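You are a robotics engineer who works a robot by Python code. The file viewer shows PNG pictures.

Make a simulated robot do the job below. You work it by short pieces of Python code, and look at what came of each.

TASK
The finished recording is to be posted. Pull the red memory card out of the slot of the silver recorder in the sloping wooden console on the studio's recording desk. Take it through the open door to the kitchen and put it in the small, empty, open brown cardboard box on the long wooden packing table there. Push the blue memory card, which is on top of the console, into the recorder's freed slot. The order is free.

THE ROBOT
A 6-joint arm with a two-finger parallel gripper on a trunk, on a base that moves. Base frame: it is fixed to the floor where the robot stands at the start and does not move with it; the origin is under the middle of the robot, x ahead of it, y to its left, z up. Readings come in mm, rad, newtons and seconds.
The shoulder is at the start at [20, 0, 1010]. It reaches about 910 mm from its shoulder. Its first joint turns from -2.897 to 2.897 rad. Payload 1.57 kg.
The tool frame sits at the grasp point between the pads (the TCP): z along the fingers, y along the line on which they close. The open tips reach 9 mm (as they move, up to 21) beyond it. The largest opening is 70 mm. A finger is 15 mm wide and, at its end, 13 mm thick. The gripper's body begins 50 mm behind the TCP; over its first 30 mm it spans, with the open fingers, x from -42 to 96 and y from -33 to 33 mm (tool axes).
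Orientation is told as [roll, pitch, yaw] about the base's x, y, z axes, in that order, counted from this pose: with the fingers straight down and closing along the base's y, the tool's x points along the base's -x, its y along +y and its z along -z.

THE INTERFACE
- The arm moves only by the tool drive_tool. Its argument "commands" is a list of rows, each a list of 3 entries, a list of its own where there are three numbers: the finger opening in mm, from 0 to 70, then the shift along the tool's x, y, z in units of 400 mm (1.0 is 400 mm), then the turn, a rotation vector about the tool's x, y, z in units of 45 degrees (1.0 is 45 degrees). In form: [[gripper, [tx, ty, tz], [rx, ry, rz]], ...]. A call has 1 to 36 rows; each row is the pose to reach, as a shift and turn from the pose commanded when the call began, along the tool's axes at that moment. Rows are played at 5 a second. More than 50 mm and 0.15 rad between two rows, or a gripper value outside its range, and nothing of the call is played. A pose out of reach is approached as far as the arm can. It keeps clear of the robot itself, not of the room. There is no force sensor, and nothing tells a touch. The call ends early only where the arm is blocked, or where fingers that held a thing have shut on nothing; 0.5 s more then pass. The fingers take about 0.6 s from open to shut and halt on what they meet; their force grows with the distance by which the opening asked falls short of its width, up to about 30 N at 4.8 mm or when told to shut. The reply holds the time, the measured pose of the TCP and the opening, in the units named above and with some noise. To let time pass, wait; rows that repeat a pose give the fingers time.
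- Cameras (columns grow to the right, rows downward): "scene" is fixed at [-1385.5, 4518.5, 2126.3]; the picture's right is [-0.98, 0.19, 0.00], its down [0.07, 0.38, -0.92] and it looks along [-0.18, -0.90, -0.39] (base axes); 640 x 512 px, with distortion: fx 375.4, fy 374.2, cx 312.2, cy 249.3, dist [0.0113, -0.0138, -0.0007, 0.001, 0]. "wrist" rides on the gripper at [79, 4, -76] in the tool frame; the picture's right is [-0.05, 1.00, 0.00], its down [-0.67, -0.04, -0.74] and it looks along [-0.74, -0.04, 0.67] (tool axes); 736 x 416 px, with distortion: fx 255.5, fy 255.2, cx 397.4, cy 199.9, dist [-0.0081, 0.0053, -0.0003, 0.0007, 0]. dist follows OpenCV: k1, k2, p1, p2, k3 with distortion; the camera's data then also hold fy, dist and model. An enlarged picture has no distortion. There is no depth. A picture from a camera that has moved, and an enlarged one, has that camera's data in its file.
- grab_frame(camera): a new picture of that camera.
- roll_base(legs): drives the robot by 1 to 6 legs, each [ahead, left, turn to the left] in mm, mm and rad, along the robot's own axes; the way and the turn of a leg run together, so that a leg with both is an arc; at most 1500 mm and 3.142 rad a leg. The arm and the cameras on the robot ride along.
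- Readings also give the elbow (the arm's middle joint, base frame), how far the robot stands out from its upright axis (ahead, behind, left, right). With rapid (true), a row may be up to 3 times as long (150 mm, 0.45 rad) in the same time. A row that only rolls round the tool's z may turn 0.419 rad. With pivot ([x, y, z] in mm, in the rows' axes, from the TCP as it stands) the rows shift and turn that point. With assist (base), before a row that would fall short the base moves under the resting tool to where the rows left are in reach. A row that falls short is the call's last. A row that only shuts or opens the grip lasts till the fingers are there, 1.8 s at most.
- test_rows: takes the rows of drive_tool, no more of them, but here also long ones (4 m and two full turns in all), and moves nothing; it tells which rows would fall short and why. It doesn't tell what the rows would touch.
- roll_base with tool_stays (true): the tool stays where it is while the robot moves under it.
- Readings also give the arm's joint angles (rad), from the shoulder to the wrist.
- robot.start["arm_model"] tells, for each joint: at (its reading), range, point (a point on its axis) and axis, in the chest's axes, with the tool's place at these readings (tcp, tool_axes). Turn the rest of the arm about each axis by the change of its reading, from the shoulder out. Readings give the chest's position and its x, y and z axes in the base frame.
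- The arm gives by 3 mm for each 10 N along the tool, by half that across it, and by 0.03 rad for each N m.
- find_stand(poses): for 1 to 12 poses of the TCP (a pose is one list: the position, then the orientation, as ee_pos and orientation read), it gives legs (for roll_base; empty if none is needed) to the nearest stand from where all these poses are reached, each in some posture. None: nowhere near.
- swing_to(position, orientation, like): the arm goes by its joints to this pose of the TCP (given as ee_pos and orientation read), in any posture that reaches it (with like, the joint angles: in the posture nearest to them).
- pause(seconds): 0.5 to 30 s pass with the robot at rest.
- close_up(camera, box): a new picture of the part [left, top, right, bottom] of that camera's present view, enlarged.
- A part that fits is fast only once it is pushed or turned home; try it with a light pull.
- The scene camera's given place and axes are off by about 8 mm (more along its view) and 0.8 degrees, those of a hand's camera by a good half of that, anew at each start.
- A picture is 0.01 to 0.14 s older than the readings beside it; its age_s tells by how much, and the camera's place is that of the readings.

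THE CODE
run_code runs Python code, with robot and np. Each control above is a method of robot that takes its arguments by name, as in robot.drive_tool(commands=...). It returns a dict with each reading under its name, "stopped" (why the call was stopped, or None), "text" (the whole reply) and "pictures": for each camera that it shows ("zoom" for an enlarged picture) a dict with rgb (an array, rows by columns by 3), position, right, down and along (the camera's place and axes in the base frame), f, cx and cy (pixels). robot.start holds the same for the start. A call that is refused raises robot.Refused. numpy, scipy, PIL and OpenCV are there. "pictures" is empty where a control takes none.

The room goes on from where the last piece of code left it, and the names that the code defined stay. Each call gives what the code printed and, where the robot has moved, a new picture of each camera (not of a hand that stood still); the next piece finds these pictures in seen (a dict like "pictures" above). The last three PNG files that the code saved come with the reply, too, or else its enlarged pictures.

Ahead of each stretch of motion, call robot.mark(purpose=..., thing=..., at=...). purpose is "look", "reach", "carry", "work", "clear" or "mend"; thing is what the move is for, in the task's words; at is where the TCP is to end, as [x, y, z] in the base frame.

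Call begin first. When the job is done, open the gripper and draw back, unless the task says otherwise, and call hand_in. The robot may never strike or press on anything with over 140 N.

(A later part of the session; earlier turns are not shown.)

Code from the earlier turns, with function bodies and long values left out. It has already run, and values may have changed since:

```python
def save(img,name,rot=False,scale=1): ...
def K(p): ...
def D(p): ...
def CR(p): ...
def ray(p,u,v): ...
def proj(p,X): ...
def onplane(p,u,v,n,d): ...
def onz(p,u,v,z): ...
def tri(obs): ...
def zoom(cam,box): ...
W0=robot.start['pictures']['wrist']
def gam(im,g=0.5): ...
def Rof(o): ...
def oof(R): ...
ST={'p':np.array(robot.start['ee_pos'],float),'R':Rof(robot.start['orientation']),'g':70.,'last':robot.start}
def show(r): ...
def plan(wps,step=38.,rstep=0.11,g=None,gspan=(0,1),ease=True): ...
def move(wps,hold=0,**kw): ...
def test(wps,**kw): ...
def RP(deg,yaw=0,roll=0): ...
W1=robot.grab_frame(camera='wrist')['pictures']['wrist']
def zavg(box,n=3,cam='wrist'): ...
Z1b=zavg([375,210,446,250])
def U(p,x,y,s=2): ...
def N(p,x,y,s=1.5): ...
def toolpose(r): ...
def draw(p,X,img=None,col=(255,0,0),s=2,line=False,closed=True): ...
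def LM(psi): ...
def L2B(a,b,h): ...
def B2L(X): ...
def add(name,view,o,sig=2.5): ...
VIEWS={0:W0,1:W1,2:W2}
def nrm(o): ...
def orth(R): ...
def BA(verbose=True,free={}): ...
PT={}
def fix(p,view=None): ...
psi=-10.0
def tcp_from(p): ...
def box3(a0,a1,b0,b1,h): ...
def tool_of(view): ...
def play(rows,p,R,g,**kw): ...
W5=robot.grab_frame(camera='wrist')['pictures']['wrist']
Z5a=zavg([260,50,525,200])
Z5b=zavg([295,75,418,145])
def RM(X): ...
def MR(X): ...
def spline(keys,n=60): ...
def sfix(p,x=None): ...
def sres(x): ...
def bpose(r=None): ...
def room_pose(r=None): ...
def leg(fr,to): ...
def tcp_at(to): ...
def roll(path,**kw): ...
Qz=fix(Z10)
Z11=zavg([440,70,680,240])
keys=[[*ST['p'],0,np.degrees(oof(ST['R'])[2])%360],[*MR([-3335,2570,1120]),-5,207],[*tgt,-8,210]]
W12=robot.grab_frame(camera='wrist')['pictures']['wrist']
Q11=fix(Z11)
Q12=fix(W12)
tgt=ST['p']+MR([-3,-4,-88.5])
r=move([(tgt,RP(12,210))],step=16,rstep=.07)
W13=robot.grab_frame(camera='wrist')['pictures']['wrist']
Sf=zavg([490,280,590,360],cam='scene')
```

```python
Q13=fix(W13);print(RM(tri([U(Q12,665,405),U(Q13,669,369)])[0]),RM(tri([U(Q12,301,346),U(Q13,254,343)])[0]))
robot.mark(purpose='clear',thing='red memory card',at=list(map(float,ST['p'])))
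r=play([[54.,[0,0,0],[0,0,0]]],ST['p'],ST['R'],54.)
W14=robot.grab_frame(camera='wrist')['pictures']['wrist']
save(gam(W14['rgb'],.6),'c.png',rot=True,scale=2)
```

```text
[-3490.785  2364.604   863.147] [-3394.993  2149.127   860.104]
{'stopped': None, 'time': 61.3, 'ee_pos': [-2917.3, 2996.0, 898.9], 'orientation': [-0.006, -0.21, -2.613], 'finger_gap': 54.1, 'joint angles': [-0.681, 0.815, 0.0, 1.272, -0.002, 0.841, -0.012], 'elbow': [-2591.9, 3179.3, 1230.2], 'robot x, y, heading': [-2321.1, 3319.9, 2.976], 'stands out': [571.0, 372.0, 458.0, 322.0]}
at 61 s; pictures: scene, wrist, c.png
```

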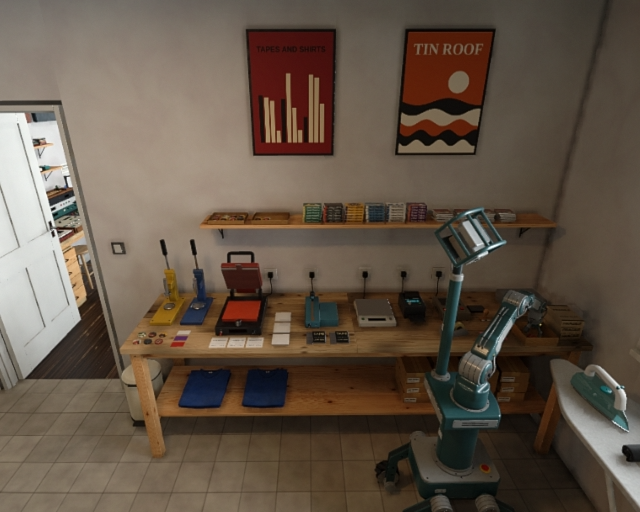

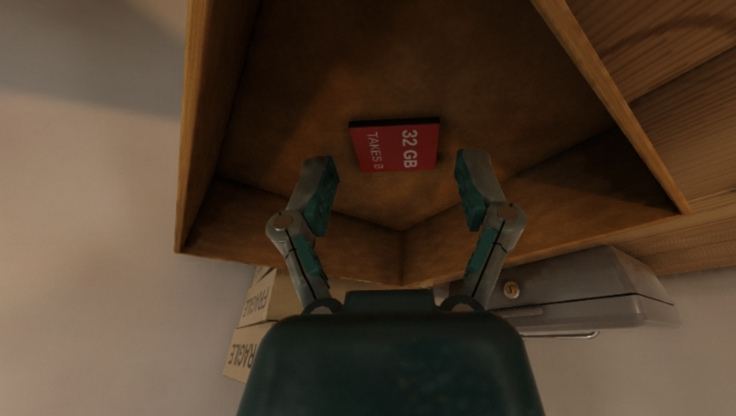

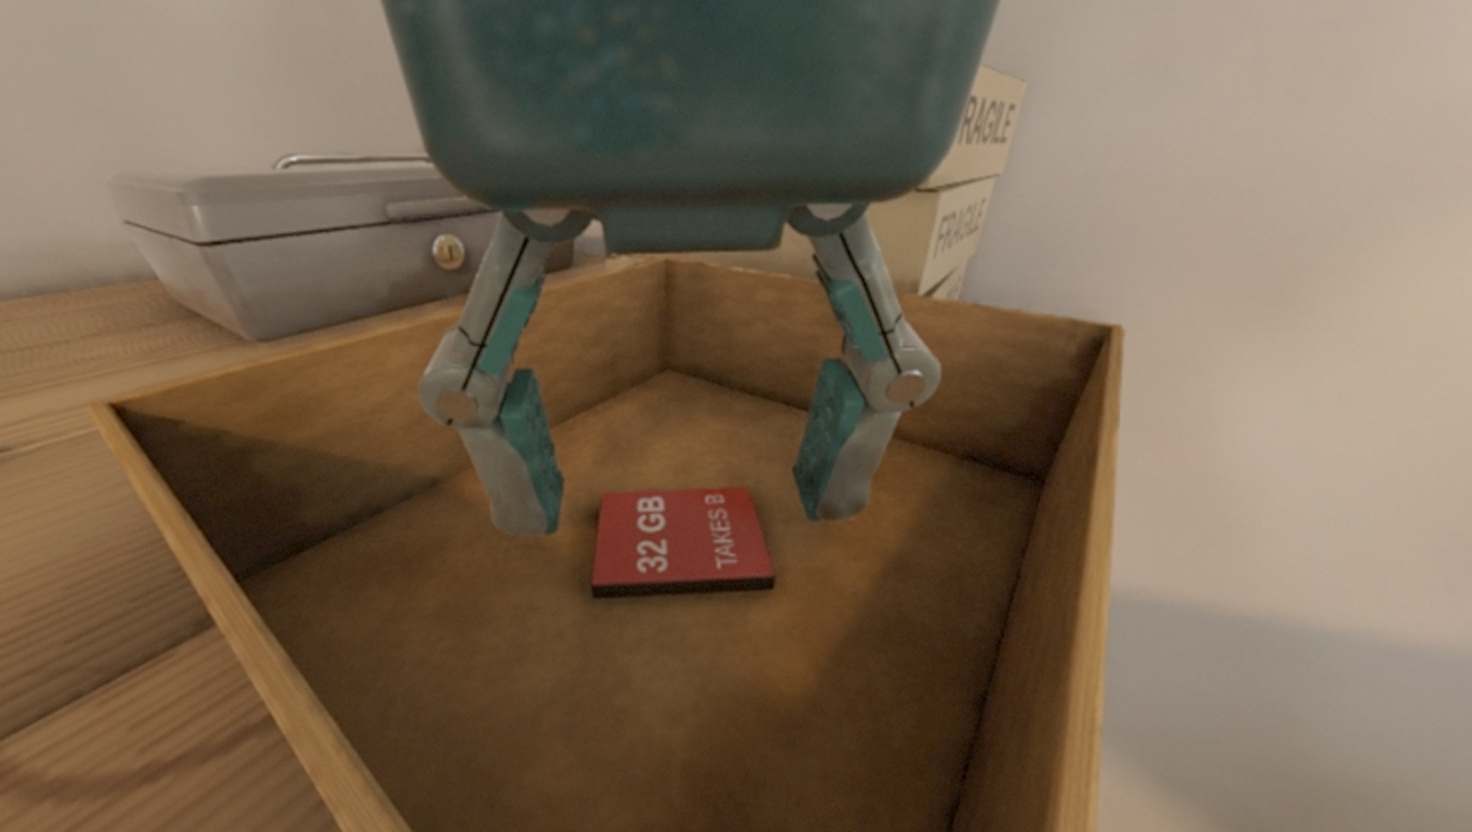

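```python
rp=room_pose()
trav=MR(np.r_[rp[:2],0]+LM(rp[2])@np.array([370,0,1230]))
keys=[[*ST['p'],12,210],[*(ST['p']+MR([8,7,95])),13,210],[*MR([-3320,2600,1140]),22,195],[*trav,30,rp[2]-10]]
w=spline(keys);test(w)
robot.mark(purpose='clear',thing='red memory card',at=list(map(float,trav)))
r=move(w,step=38)
Sf=zavg([490,280,590,360],cam='scene');save(gam(Sf['rgb'],.6),'b.png')
path=[(-2450,3060,190),(-1850,3130,217),(-1250,3130,243),(-650,3060,270),(-275,2650,270)]
robot.mark(purpose='reach',thing='blue memory card',at=tcp_at(path[-1]))
if not r['stopped']: r=roll(path)
W15=robot.grab_frame(camera='wrist')['pictures']['wrist']
save(gam(W15['rgb'],.6),'c.png',rot=True,scale=2)
Q0=fix(W0,0)
for c in [(445,792),(576,810),(700,790),(850,812),(975,831),(315,812)]: print(c,RM(onz(*U(Q0,*c),0)))
```

```text
every row is in reach
{'stopped': None, 'time': 66.1, 'ee_pos': [-2688.5, 3382.6, 1230.5], 'orientation': [-0.001, -0.526, 2.976], 'finger_gap': 54.1, 'joint angles': [0.012, -0.387, 0.0, 1.96, 0.007, 1.044, -0.014], 'elbow': [-2238.7, 3303.6, 1360.2], 'robot x, y, heading': [-2321.1, 3319.9, 2.976], 'stands out': [387.0, 372.0, 329.0, 322.0]}
legs [[-428.822 -155.182    0.166]
 [-583.533  176.686    0.471]
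 [-389.002  463.594    0.454]
 [ -72.672  605.349    0.471]
 [ 410.     375.       0.   ]]
{'stopped': None, 'time': 80.8, 'ee_pos': [89.9, 2222.6, 1230.7], 'orientation': [0.0, -0.525, -1.743], 'finger_gap': 54.1, 'joint angles': [0.017, -0.387, 0.0, 1.96, 0.012, 1.044, -0.021], 'elbow': [171.2, 2667.9, 1360.7], 'robot x, y, heading': [152.2, 2587.7, -1.748], 'stands out': [387.0, 374.0, 313.0, 326.0]}
room [-299.462 2574.816  -90.153]
(445, 792) [405.632 212.127   0.   ]
(576, 810) [406.289 -88.182   0.   ]
(700, 790) [ 473.6  -355.56    0.  ]
(850, 812) [ 469.92  -685.144    0.   ]
(975, 831) [ 466.147 -946.535   -0.   ]
(315, 812) [339.186 478.034   0.   ]
at 81 s; pictures: scene, wrist, b.png, c.png
```

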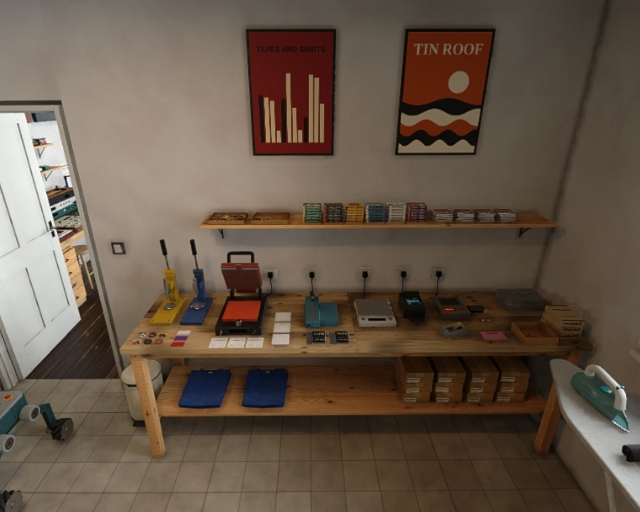

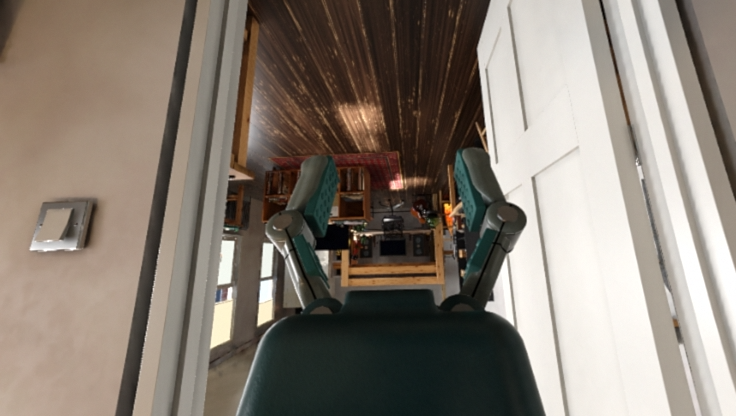

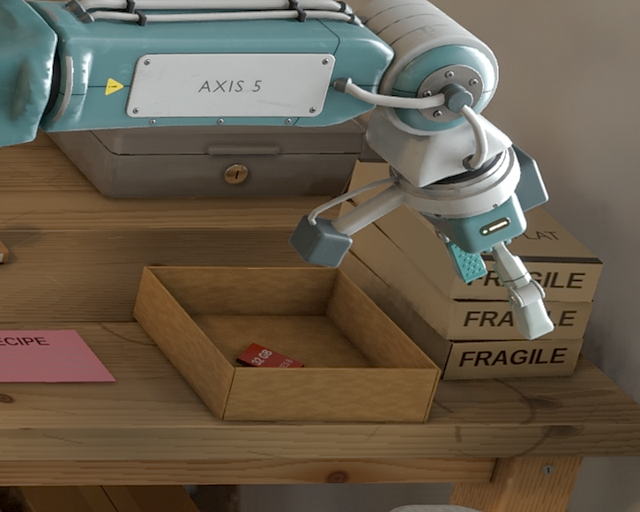

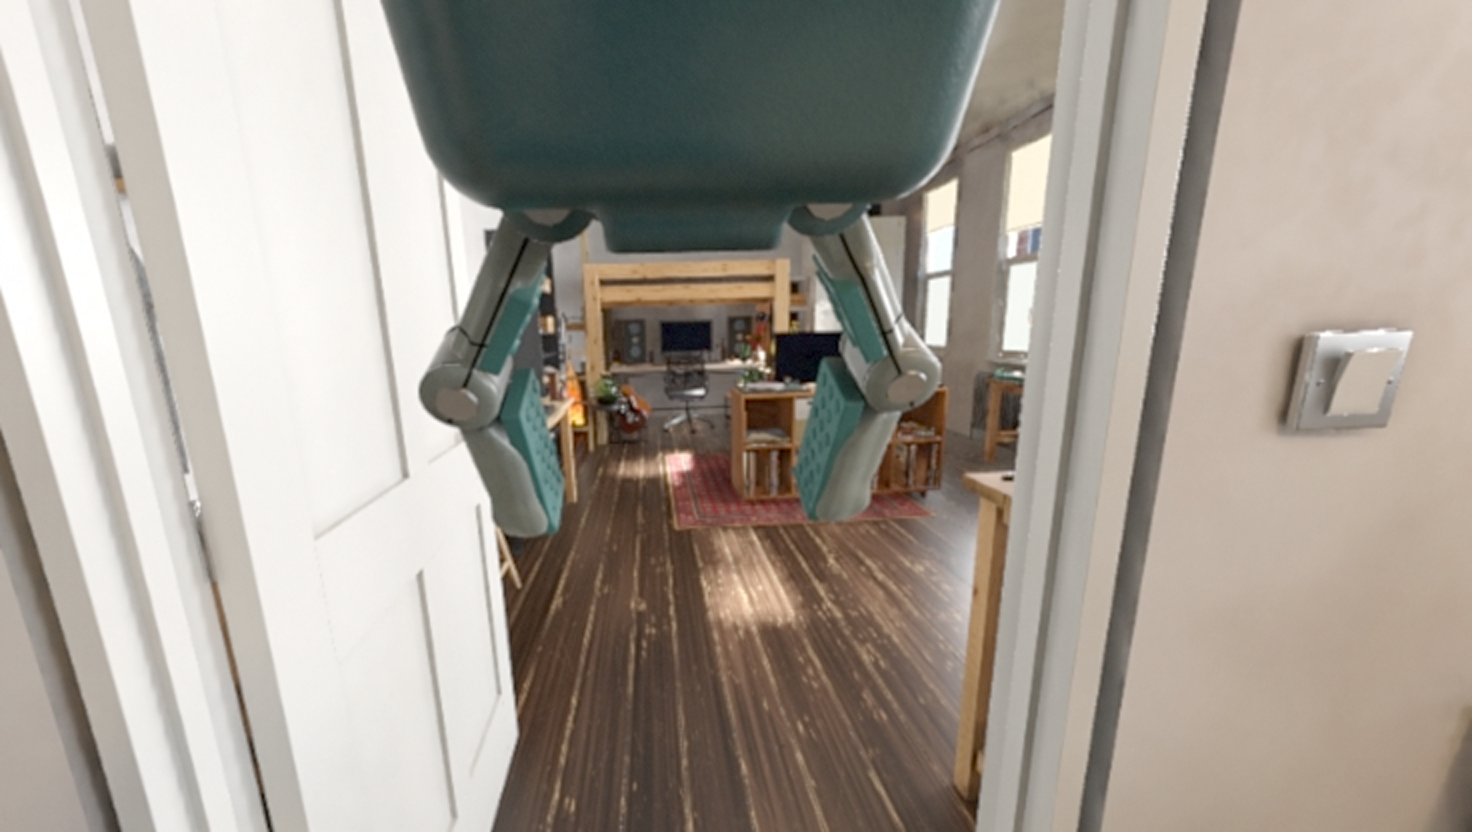

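```python
Q=fix(W15);print('jamb',RM(onplane(*U(Q,1000,600),MR([0,1,0]),1755)),'leaf',RM(onz(*U(Q,518,735),5)),'rug',RM(onz(*U(Q,677,529),0)))
path=[(-280,1500,-90),(-330,30,-90),(-180,-120,0)]
robot.mark(purpose='reach',thing='blue memory card',at=tcp_at(path[-1]))
r=roll(path)
W16=robot.grab_frame(camera='wrist')['pictures']['wrist']
Q=fix(W16);Q['rgb']=gam(Q['rgb'],.8)
save(draw(Q,[PT[k] for k in ['screwT','screw1','rackFLt','rackFRt','mainsTip','playBL']]),'c.png',rot=True)
```

```text
jamb [-713.335 1755.     913.098] leaf [173.358 894.919   5.   ] rug [-419.258 -724.784    0.   ]
legs [[1074.79    20.897    0.003]
 [1470.     -50.       0.   ]
 [ 235.619    0.       1.571]]
{'stopped': None, 'time': 96.8, 'ee_pos': [99.1, -180.9, 1230.1], 'orientation': [0.0, -0.526, -0.268], 'finger_gap': 54.1, 'joint angles': [0.012, -0.387, 0.0, 1.96, 0.007, 1.042, -0.014], 'elbow': [-339.7, -60.0, 1362.3], 'robot x, y, heading': [-259.8, -80.7, -0.267], 'stands out': [387.0, 362.0, 320.0, 333.0]}
room [-241.84  -124.588   -5.298]
at 97 s; pictures: scene, wrist, c.png
```

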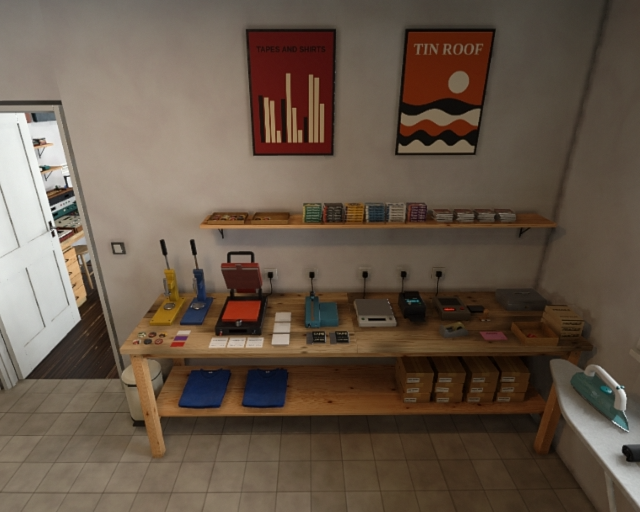

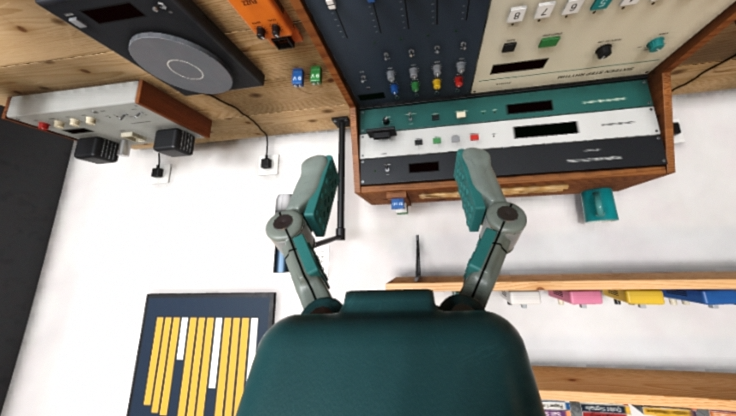

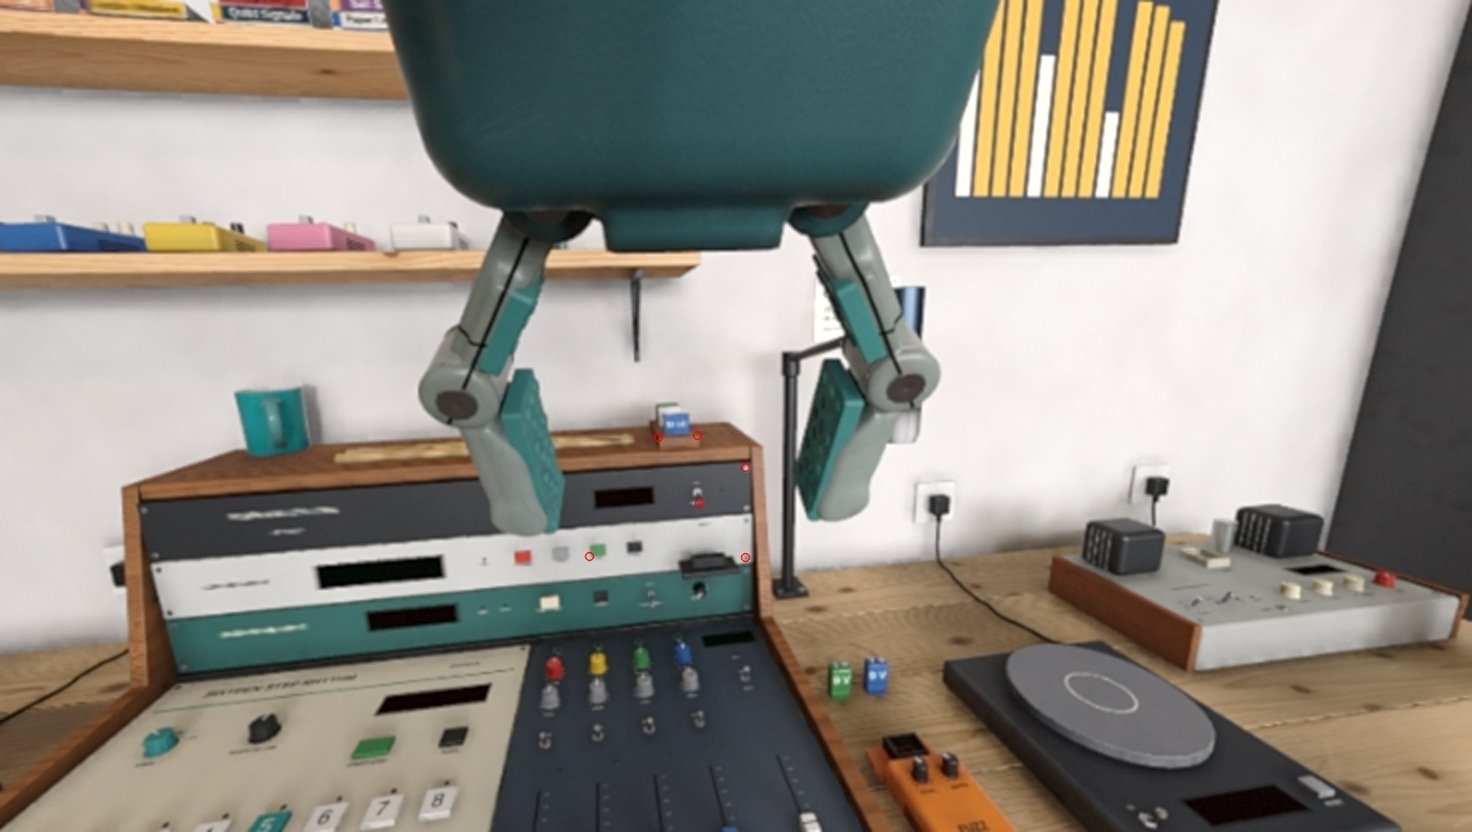

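```python
Z16=zavg([365,185,436,225])
path=[(15,-165,0)]
robot.mark(purpose='reach',thing='blue memory card',at=tcp_at(path[-1]))
r=roll(path)
W17=robot.grab_frame(camera='wrist')['pictures']['wrist']
uv=proj(fix(W17),L2B(62,32,170))[0];print(uv)
Z17=zavg([uv[0]-53,uv[1]-30,uv[0]+53,uv[1]+30])
save(Z16['rgb'],'a.png',rot=True,scale=2);save(Z17['rgb'],'b.png',rot=True,scale=2);save(W17['rgb'],'c.png',rot=True,scale=2)
```

```text
legs [[258.525 -28.509   0.092]]
{'stopped': None, 'time': 98.8, 'ee_pos': [351.6, -230.7, 1230.1], 'orientation': [0.001, -0.527, -0.175], 'finger_gap': 54.1, 'joint angles': [0.012, -0.387, 0.0, 1.96, 0.007, 1.042, -0.014], 'elbow': [-95.6, -147.6, 1360.3], 'robot x, y, heading': [-13.0, -165.3, -0.173], 'stands out': [387.0, 369.0, 318.0, 333.0]}
room [  15.902 -165.046    0.088]
[363.155 175.805]
at 99 s; pictures: scene, wrist, a.png, b.png, c.png
```

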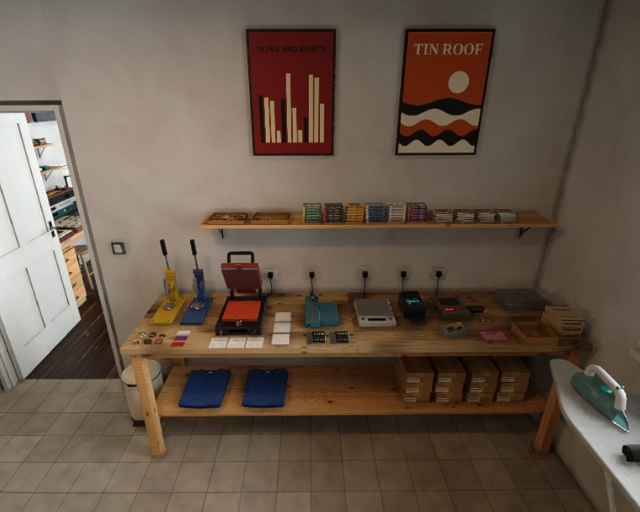

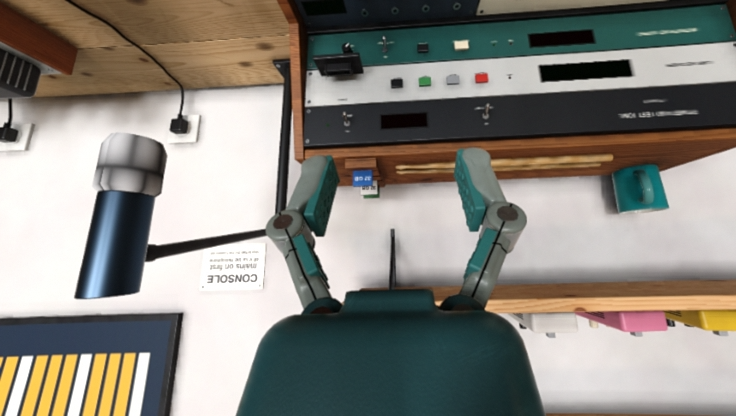

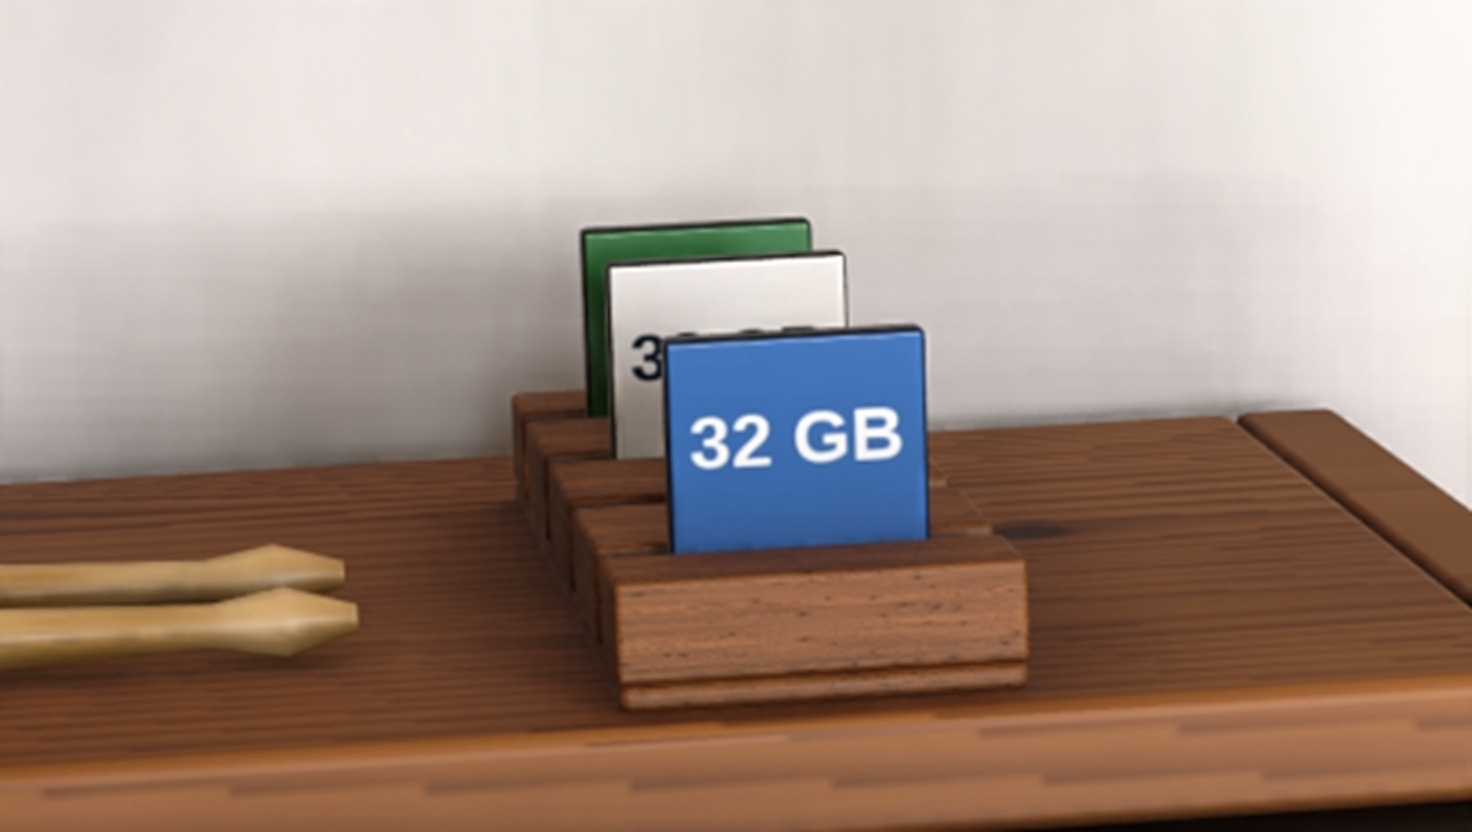

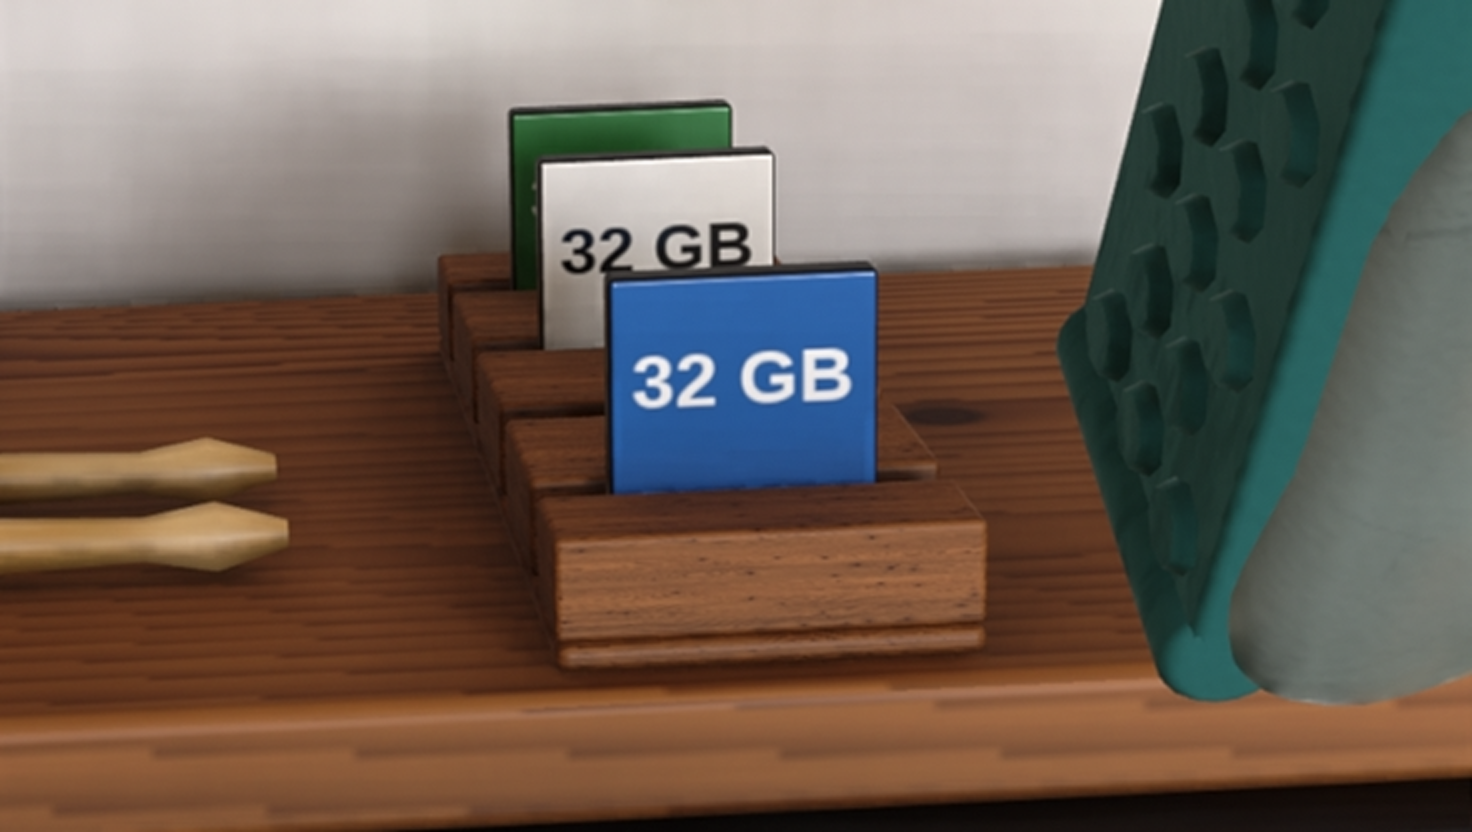

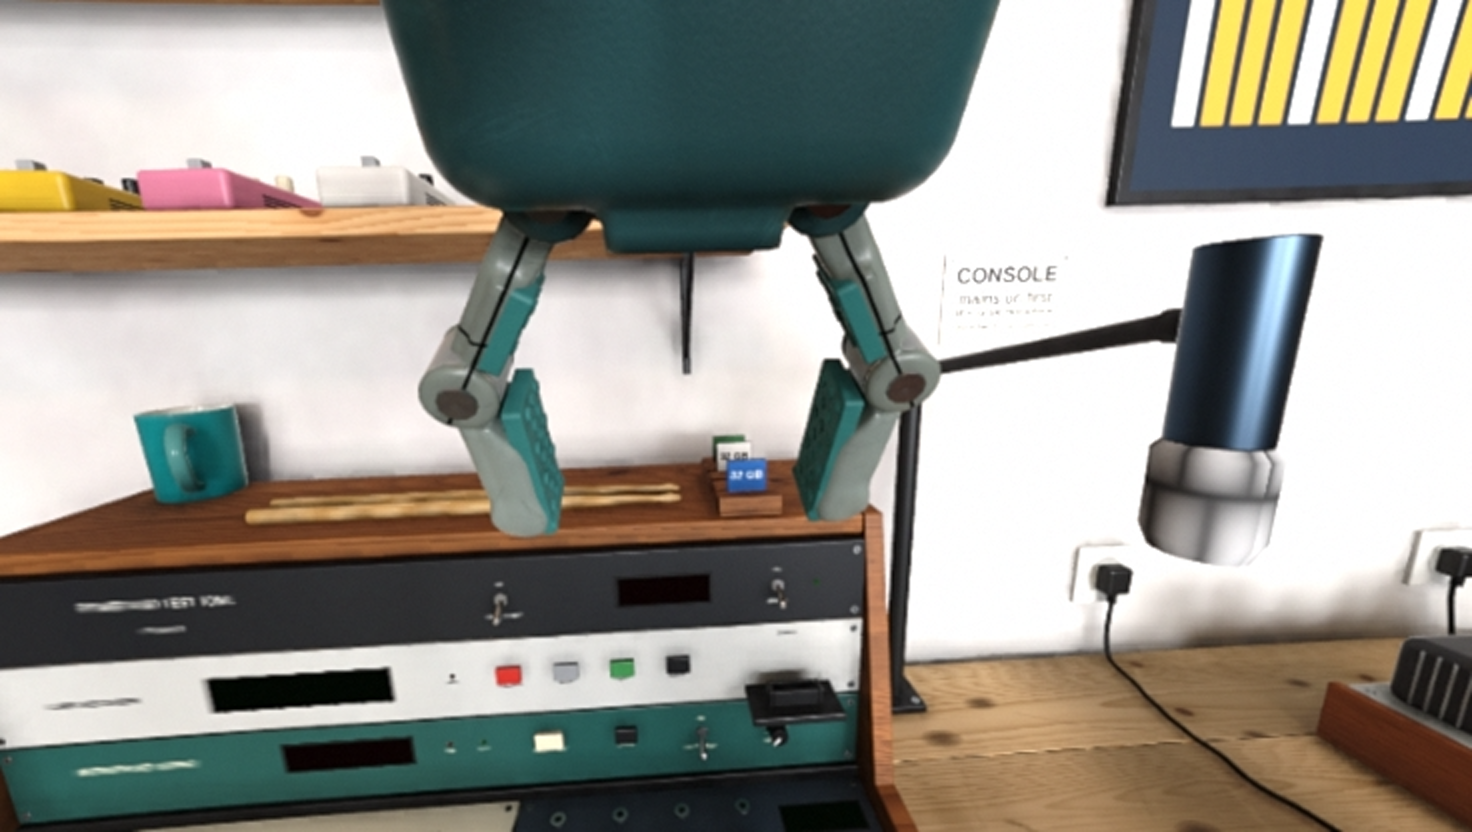

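```python
VIEWS[16]=W16;VIEWS[17]=W17;VIEWS[5]=W5
for k,(a,b,c) in {'blueTL':((527,237),(665,343),(607,282)),'blueTR':((910,236),(925,331),(879,271)),'whiteTL':((661,138),(607,265),(538,163)),'whiteTR':((1000,136),(846,256),(775,153)),'greenTL':((718,97),(582,233),(510,115)),'greenTR':((1038,94),(811,223),(732,106)),'stick1':((253,549),(345,570),(277,464)),'stick2':((177,608),(358,615),(289,530)),'knot':((1290,552),(1035,531),(942,413))}.items():
    add(k,1,U(Z1b,*a),3);add(k,16,U(Z16,*b),3);add(k,17,U(Z17,*c),2.5)
for k,(b,c) in {'rackFLt':((617,584),(556,543)),'rackFRt':((1026,562),(985,520)),'rackFLb':((623,710),(561,670)),'rackFRb':((1027,685),(984,646)),'blue3':((690,456),(633,396)),'blueB':((903,442),(852,383))}.items():
    add(k,16,U(Z16,*b),3);add(k,17,U(Z17,*c),3)
for k,c in {'screwT':(857,549),'screwT2':(854,609),'screwS':(853,628),'screw1':(851,684),'led':(817,581),'CARD':(787,632),'eraseBL':(667,674),'playBL':(612,678),'recBL':(536,752),'clearBL':(616,745)}.items(): add(k,17,U(W17,*c),1.2)
for k,c in {'slotFR':(1170,153),'slotFRb':(1160,402),'slotBR':(1066,16),'slotFLb':(212,459)}.items(): add(k,5,U(Z5b,*c),4)
for k,c in {'screw1':(1336,400),'plateFLb':(530,677),'plateFRb':(1342,622),'plateBR':(1172,360),'ON2':(237,649)}.items(): add(k,5,U(Z5a,*c),3)
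for k,c in {'screwT2':(276.5,238),'screwS':(279,208.5),'CARD':(371,204),'eraseBL':(541.5,147.5),'playBL':(623.5,143)}.items(): add(k,5,(W5,*c),2)
BA(False)
for k in ['blueTL','blueTR','blue3','blueB','whiteTL','whiteTR','rackFLt','rackFRt','slotFR','slotBR','slotFLb','slotFRb','mainsTip']: print(k,B2L(PT[k]))
print('shelf',B2L(tri([U(fix(W16),390,252),U(fix(W17),311,210),U(fix(W1),262,113)])[0]),'bracket',B2L(tri([U(fix(W16),637,361),U(fix(W17),687,373),U(fix(W1),640,282)])[0]))
print('mic',B2L(tri([U(fix(W17),1210,495),U(fix(W1),992,365)])[0]))
test([(L2B(0,32,215),RP(40,psi)),(L2B(57,32,183),RP(40,psi)),(L2B(57,32,210),RP(40,psi))])
```

```text
rms 0.39530811086154605 dt(tool) [-2.493  1.815  1.932] dr [-0.001 -0.005  0.006] sd [0.222 0.51  1.095 0.002 0.002 0.001]
views [[ 0.056  0.048 -0.18  -0.001  0.    -0.001]
 [-0.253 -0.267  0.63  -0.    -0.002 -0.   ]
 [ 1.09  -0.017 -0.053  0.    -0.     0.001]
 [-0.219  0.095 -0.546  0.001  0.001  0.   ]
 [-0.046  0.117 -0.099 -0.001  0.     0.001]
 [ 0.231 -0.146 -0.119  0.001  0.    -0.001]
 [-0.364  0.152  0.557  0.    -0.    -0.   ]]
fing [[  8.618  11.06  -27.729]
 [ -7.001   0.163   7.927]
 [  7.095   0.154   7.952]
 [ -6.991   1.681 -23.814]
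 [  6.925   1.675 -23.801]] {53.4: array([6.539, 0.176])}
blueTL [ 65.483  48.067 187.562]
blueTR [ 64.616  12.185 187.602]
blue3 [ 64.987  45.085 171.912]
blueB [ 63.838  15.85  172.405]
whiteTL [135.107  48.241 187.672]
whiteTR [134.545  12.314 187.653]
rackFLt [ 45.73   57.832 158.638]
rackFRt [ 46.475   2.357 158.566]
slotFR [ -5.907 -23.111  -0.576]
slotBR [  9.166 -22.999  -0.53 ]
slotFLb [ -6.326  22.796 -13.306]
slotFRb [ -6.286 -22.928 -13.214]
mainsTip [ 2.557  9.638 74.529]
shelf [ 65.627 378.457 408.182] bracket [243.058  68.504 250.735]
mic [-135.205 -186.308  210.106]
every row is in reach
at 99 s; pictures: scene, wrist
```

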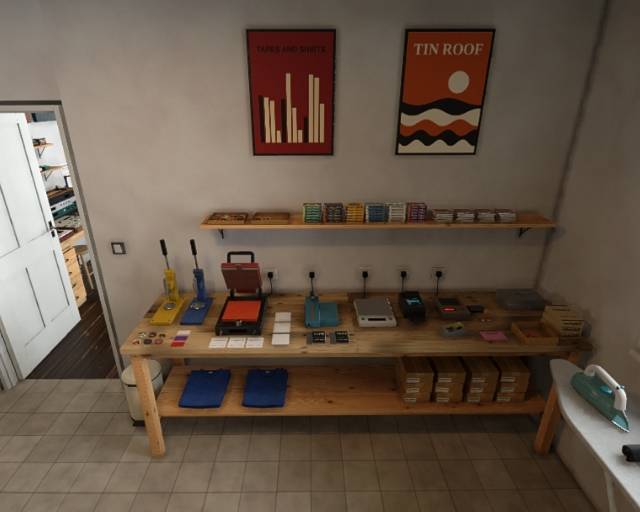

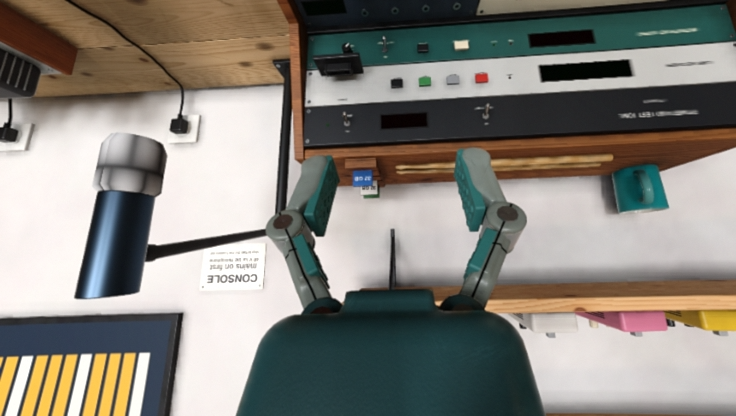

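```python
tgt=L2B(35.7,30.1,214)
keys=[[*ST['p'],30,-10],[*L2B(-40,40,262),38,-10],[*tgt,40,-10]]
robot.mark(purpose='reach',thing='blue memory card',at=list(map(float,tgt)))
r=move(spline(keys),step=34)
W18=robot.grab_frame(camera='wrist')['pictures']['wrist']
print(B2L(r['ee_pos']),B2L(tcp_from(W18)[0]),np.degrees(oof(tcp_from(W18)[1])))
Z18=zavg([300,70,495,180])
Q=fix(Z18)
save(draw(Q,[PT[k] for k in ['blueTL','blueTR','rackFLt','rackFRt','rackFLb','rackFRb','whiteTL','whiteTR']]),'a.png',rot=True)
```

```text
{'stopped': None, 'time': 102.1, 'ee_pos': [652.4, -363.6, 1162.2], 'orientation': [-0.003, -0.696, -0.173], 'finger_gap': 54.1, 'joint angles': [0.145, 0.45, 0.0, 1.251, 0.133, 0.75, -0.211], 'elbow': [185.5, -227.5, 1320.7], 'robot x, y, heading': [-12.8, -165.5, -0.173], 'stands out': [706.0, 368.0, 318.0, 333.0]}
[ 38.555  29.544 214.4  ] [ 37.909  29.604 214.859] [ -0.106 -39.96  -10.119]
at 102 s; pictures: scene, wrist, a.png
```

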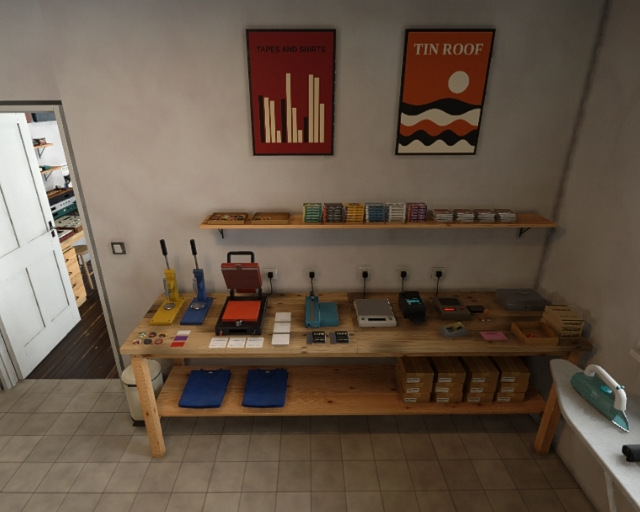

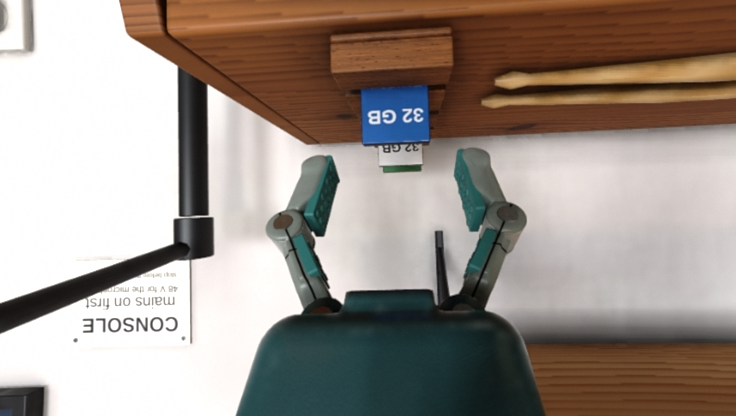

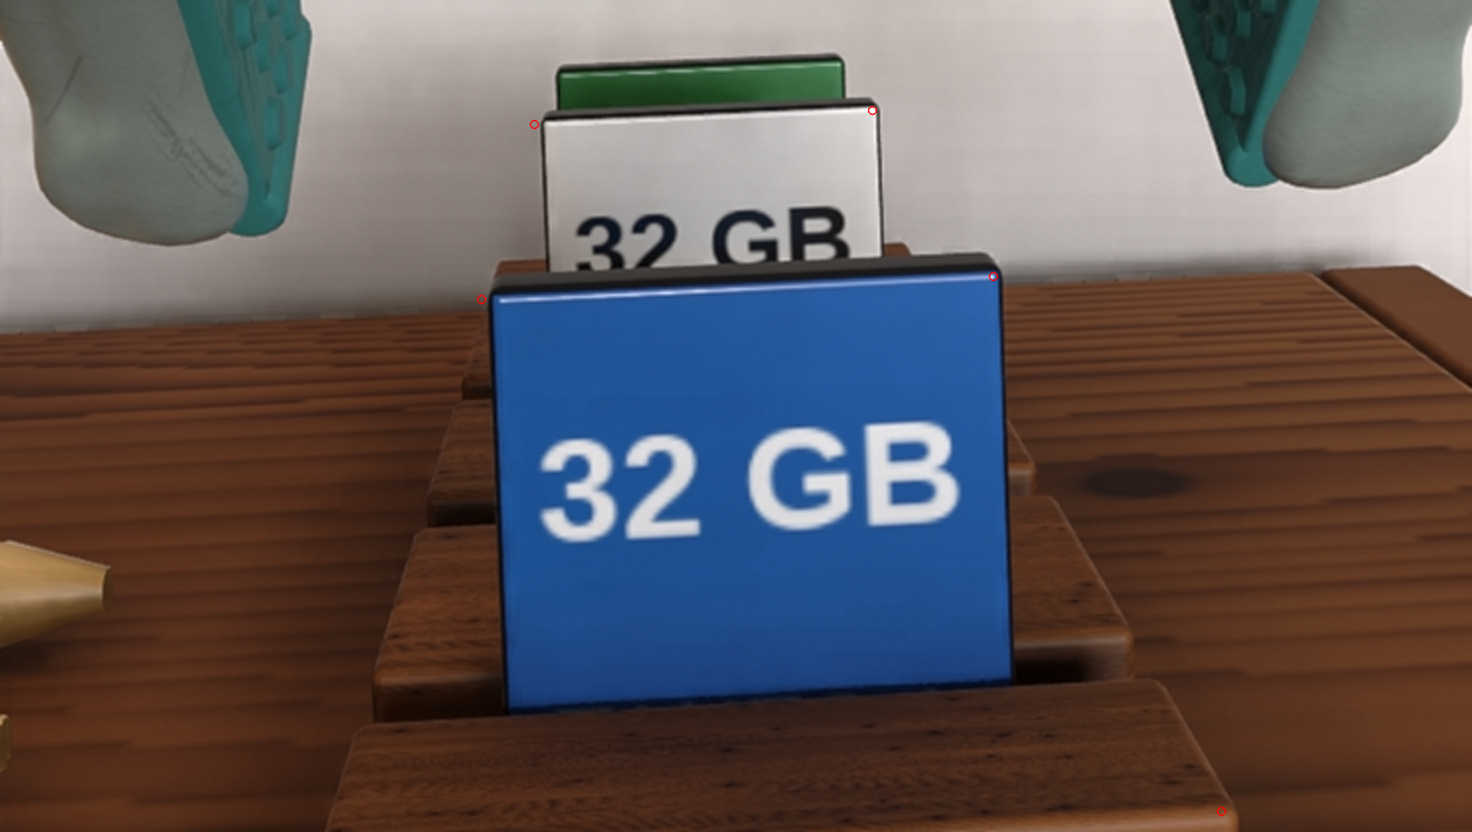

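```python
VIEWS[18]=W18
for k,c in {'blueTL':(489,295),'blueTR':(1002,270),'whiteTL':(541,120),'whiteTR':(879,106),'greenTL':(556,72),'greenTR':(845,61),'stick1':(110,588),'knot':(1134,482),'blue3':(541,514),'blueB':(960,491),'rackFRt':(1237,814)}.items(): add(k,18,U(Z18,*c),3)
BA(False)
p,R=tool_of(18);print(B2L(p))
top=(PT['blueTL']+PT['blueTR'])/2;print(B2L(PT['blueTL']),B2L(PT['blueTR']),B2L(PT['blue3']),B2L(PT['blueB']))
goal=top+LM(psi)@np.array([2.0-5.8,0,-11.3+6.9]);print(B2L(goal))
tgt=ST['p']+(goal-p)
robot.mark(purpose='reach',thing='blue memory card',at=list(map(float,goal)))
r=move([(tgt,ST['R'])],step=12)
W19=robot.grab_frame(camera='wrist')['pictures']['wrist']
print(B2L(r['ee_pos']),B2L(tcp_from(W19)[0]),np.degrees(oof(tcp_from(W19)[1])))
Z19=zavg([280,90,510,220]);save(Z19['rgb'],'a.png',rot=True,scale=2)
```

```text
rms 0.3927646515630172 dt(tool) [-2.454  1.856  1.985] dr [-0.002 -0.006  0.006] sd [0.202 0.505 1.064 0.002 0.002 0.001]
views [[ 0.059  0.061 -0.247 -0.001  0.001 -0.002]
 [-0.403 -0.248  0.663 -0.    -0.002 -0.   ]
 [ 1.029 -0.084  0.062  0.    -0.     0.001]
 [-0.253  0.014 -0.405  0.001  0.001  0.   ]
 [-0.046  0.124 -0.099 -0.     0.     0.001]
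 [ 0.191 -0.193 -0.097  0.001  0.    -0.001]
 [-0.406  0.081  0.693  0.    -0.    -0.001]
 [ 0.202  0.236 -0.216 -0.    -0.     0.001]]
fing [[  8.621  11.071 -27.698]
 [ -6.998   0.162   7.935]
 [  7.101   0.152   7.961]
 [ -6.993   1.689 -23.79 ]
 [  6.929   1.683 -23.775]] {53.4: array([6.537, 0.174])}
[ 38.069  29.949 214.646]
[ 64.946  47.805 187.812] [ 64.32   11.972 187.87 ] [ 64.829  44.828 172.193] [ 63.548  15.609 172.693]
[ 60.833  29.889 183.441]
{'stopped': None, 'time': 103.4, 'ee_pos': [672.2, -368.0, 1132.1], 'orientation': [-0.003, -0.696, -0.173], 'finger_gap': 54.1, 'joint angles': [0.141, 0.52, 0.0, 1.225, 0.136, 0.709, -0.215], 'elbow': [210.1, -236.8, 1303.4], 'robot x, y, heading': [-12.8, -165.5, -0.173], 'stands out': [726.0, 368.0, 318.0, 333.0]}
[ 58.819  28.649 184.3  ] [ 58.283  29.36  184.413] [ -0.047 -39.937 -10.095]
at 103 s; pictures: scene, wrist, a.png
```

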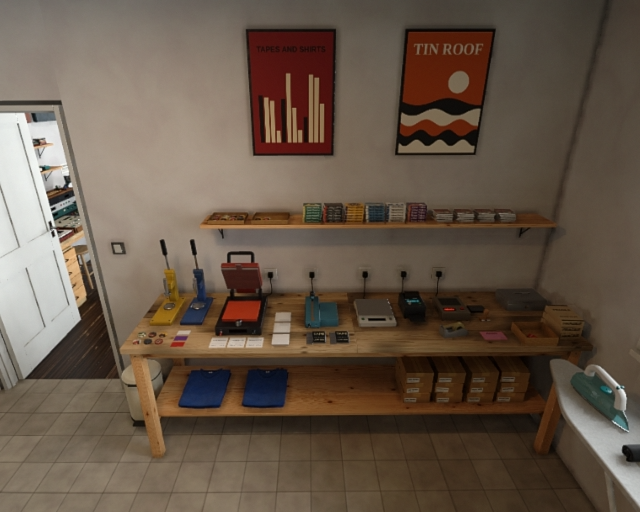

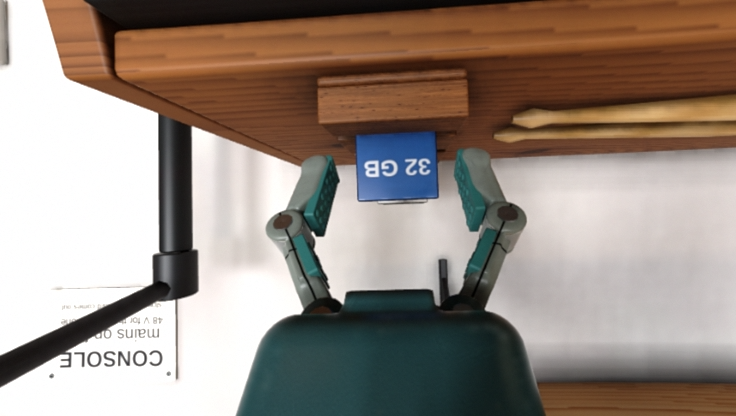

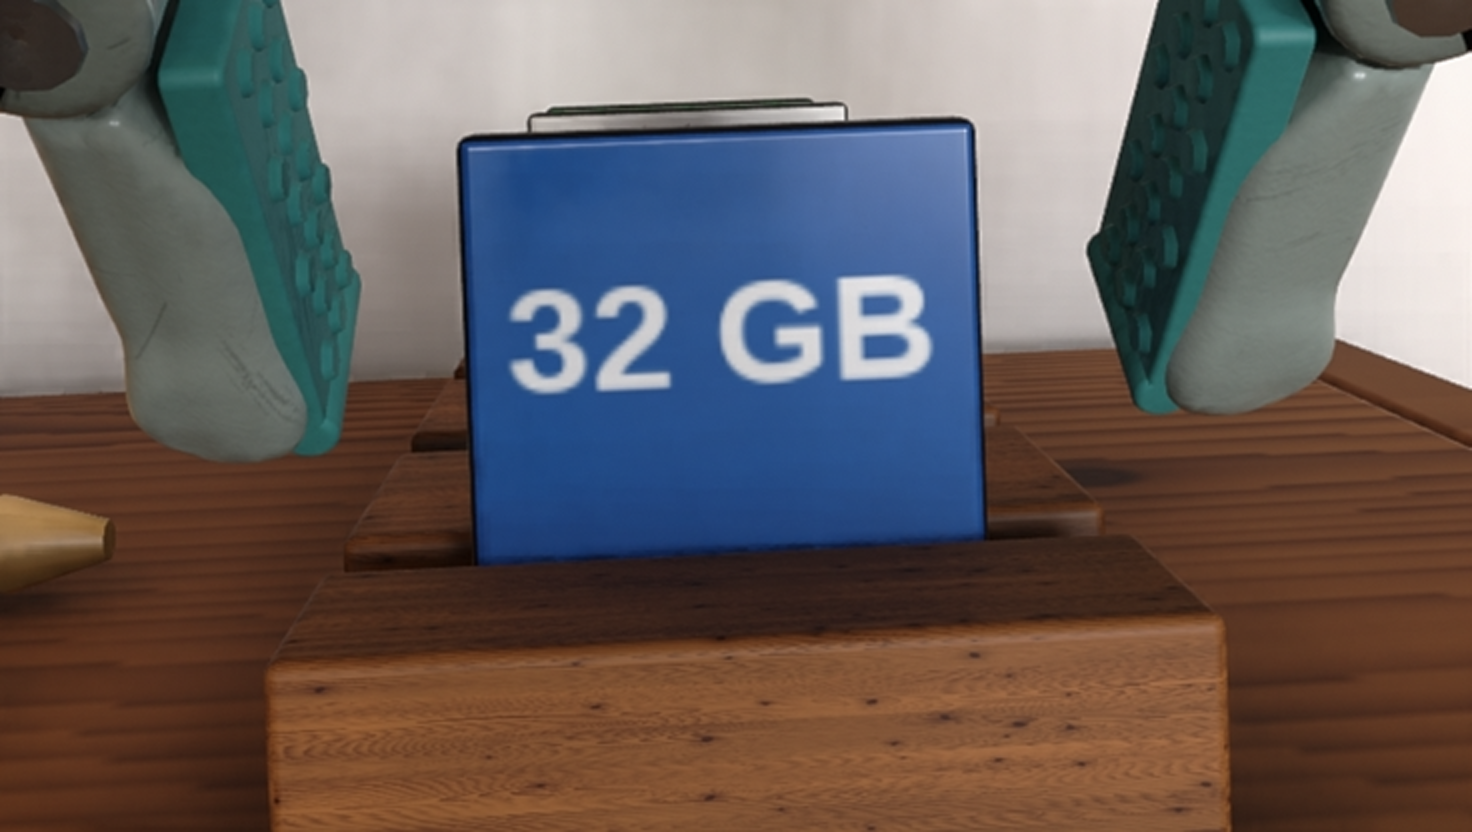

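```python
VIEWS[19]=W19
for k,c in {'blueTL':(457,141),'blueTR':(974,119),'whiteTL':(528,116),'whiteTR':(847,103),'stick1':(115,539),'blue3':(510,365),'blueB':(933,347),'rackFRt':(1225,614),'rackFLt':(266,664)}.items(): add(k,19,U(Z19,*c),3)
BA(False)
p,R=tool_of(19);print(B2L(p))
top=(PT['blueTL']+PT['blueTR'])/2;print(B2L(PT['blueTL']),B2L(PT['blueTR']),B2L(PT['rackFLt']),R.T@(top-p))
goal=top+LM(psi)@np.array([2.0-5.6,0,-11.5+6.7]);d=goal-p;print('corr',d@LM(psi))
assert np.linalg.norm(d)<5
robot.mark(purpose='reach',thing='blue memory card',at=list(map(float,goal)))
rows,p,R,g=plan([(ST['p']+d,ST['R'])],g=45)
rows.append([26.,rows[-1][1],rows[-1][2]])
r=play(rows,p,R,26.)
W20=robot.grab_frame(camera='wrist')['pictures']['wrist']
print(B2L(r['ee_pos']),B2L(tcp_from(W20)[0]),np.degrees(oof(tcp_from(W20)[1])))
Z20=zavg([280,90,510,220]);save(Z20['rgb'],'a.png',rot=True,scale=2)
```

```text
rms 0.3955642826391316 dt(tool) [-2.391  1.833  1.985] dr [-0.002 -0.005  0.006] sd [0.194 0.503 1.058 0.002 0.002 0.001]
views [[ 0.04   0.059 -0.264 -0.001  0.001 -0.002]
 [-0.42  -0.2    0.733 -0.    -0.001 -0.   ]
 [ 1.045 -0.051  0.134  0.    -0.001  0.001]
 [-0.212  0.048 -0.32   0.001  0.     0.   ]
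 [-0.052  0.114 -0.1   -0.     0.001  0.001]
 [ 0.174 -0.207 -0.079  0.001  0.    -0.001]
 [-0.374  0.11   0.776  0.    -0.    -0.   ]
 [ 0.139  0.295 -0.107 -0.     0.     0.001]
 [ 0.052 -0.16  -0.294  0.    -0.     0.   ]]
fing [[  8.646  11.083 -27.712]
 [ -6.999   0.173   7.934]
 [  7.108   0.163   7.961]
 [ -6.993   1.706 -23.796]
 [  6.939   1.699 -23.778]] {53.4: array([6.538, 0.171])}
[ 58.365  29.239 184.15 ]
[ 64.585  47.852 188.017] [ 64.004  12.071 188.089] [ 44.986  57.696 159.253] [-7.051  0.733  0.814]
corr [ 2.329  0.722 -0.896]
{'stopped': None, 'time': 104.1, 'ee_pos': [673.9, -367.1, 1131.8], 'orientation': [-0.004, -0.694, -0.173], 'finger_gap': 35.9, 'joint angles': [0.138, 0.525, 0.0, 1.216, 0.133, 0.71, -0.208], 'elbow': [209.7, -235.1, 1305.0], 'robot x, y, heading': [-12.8, -165.5, -0.173], 'stands out': [731.0, 368.0, 318.0, 333.0]}
[ 60.337  29.831 184.   ] [ 60.662  30.055 183.692] [ -0.1   -39.872 -10.128]
at 104 s; pictures: scene, wrist, a.png
```

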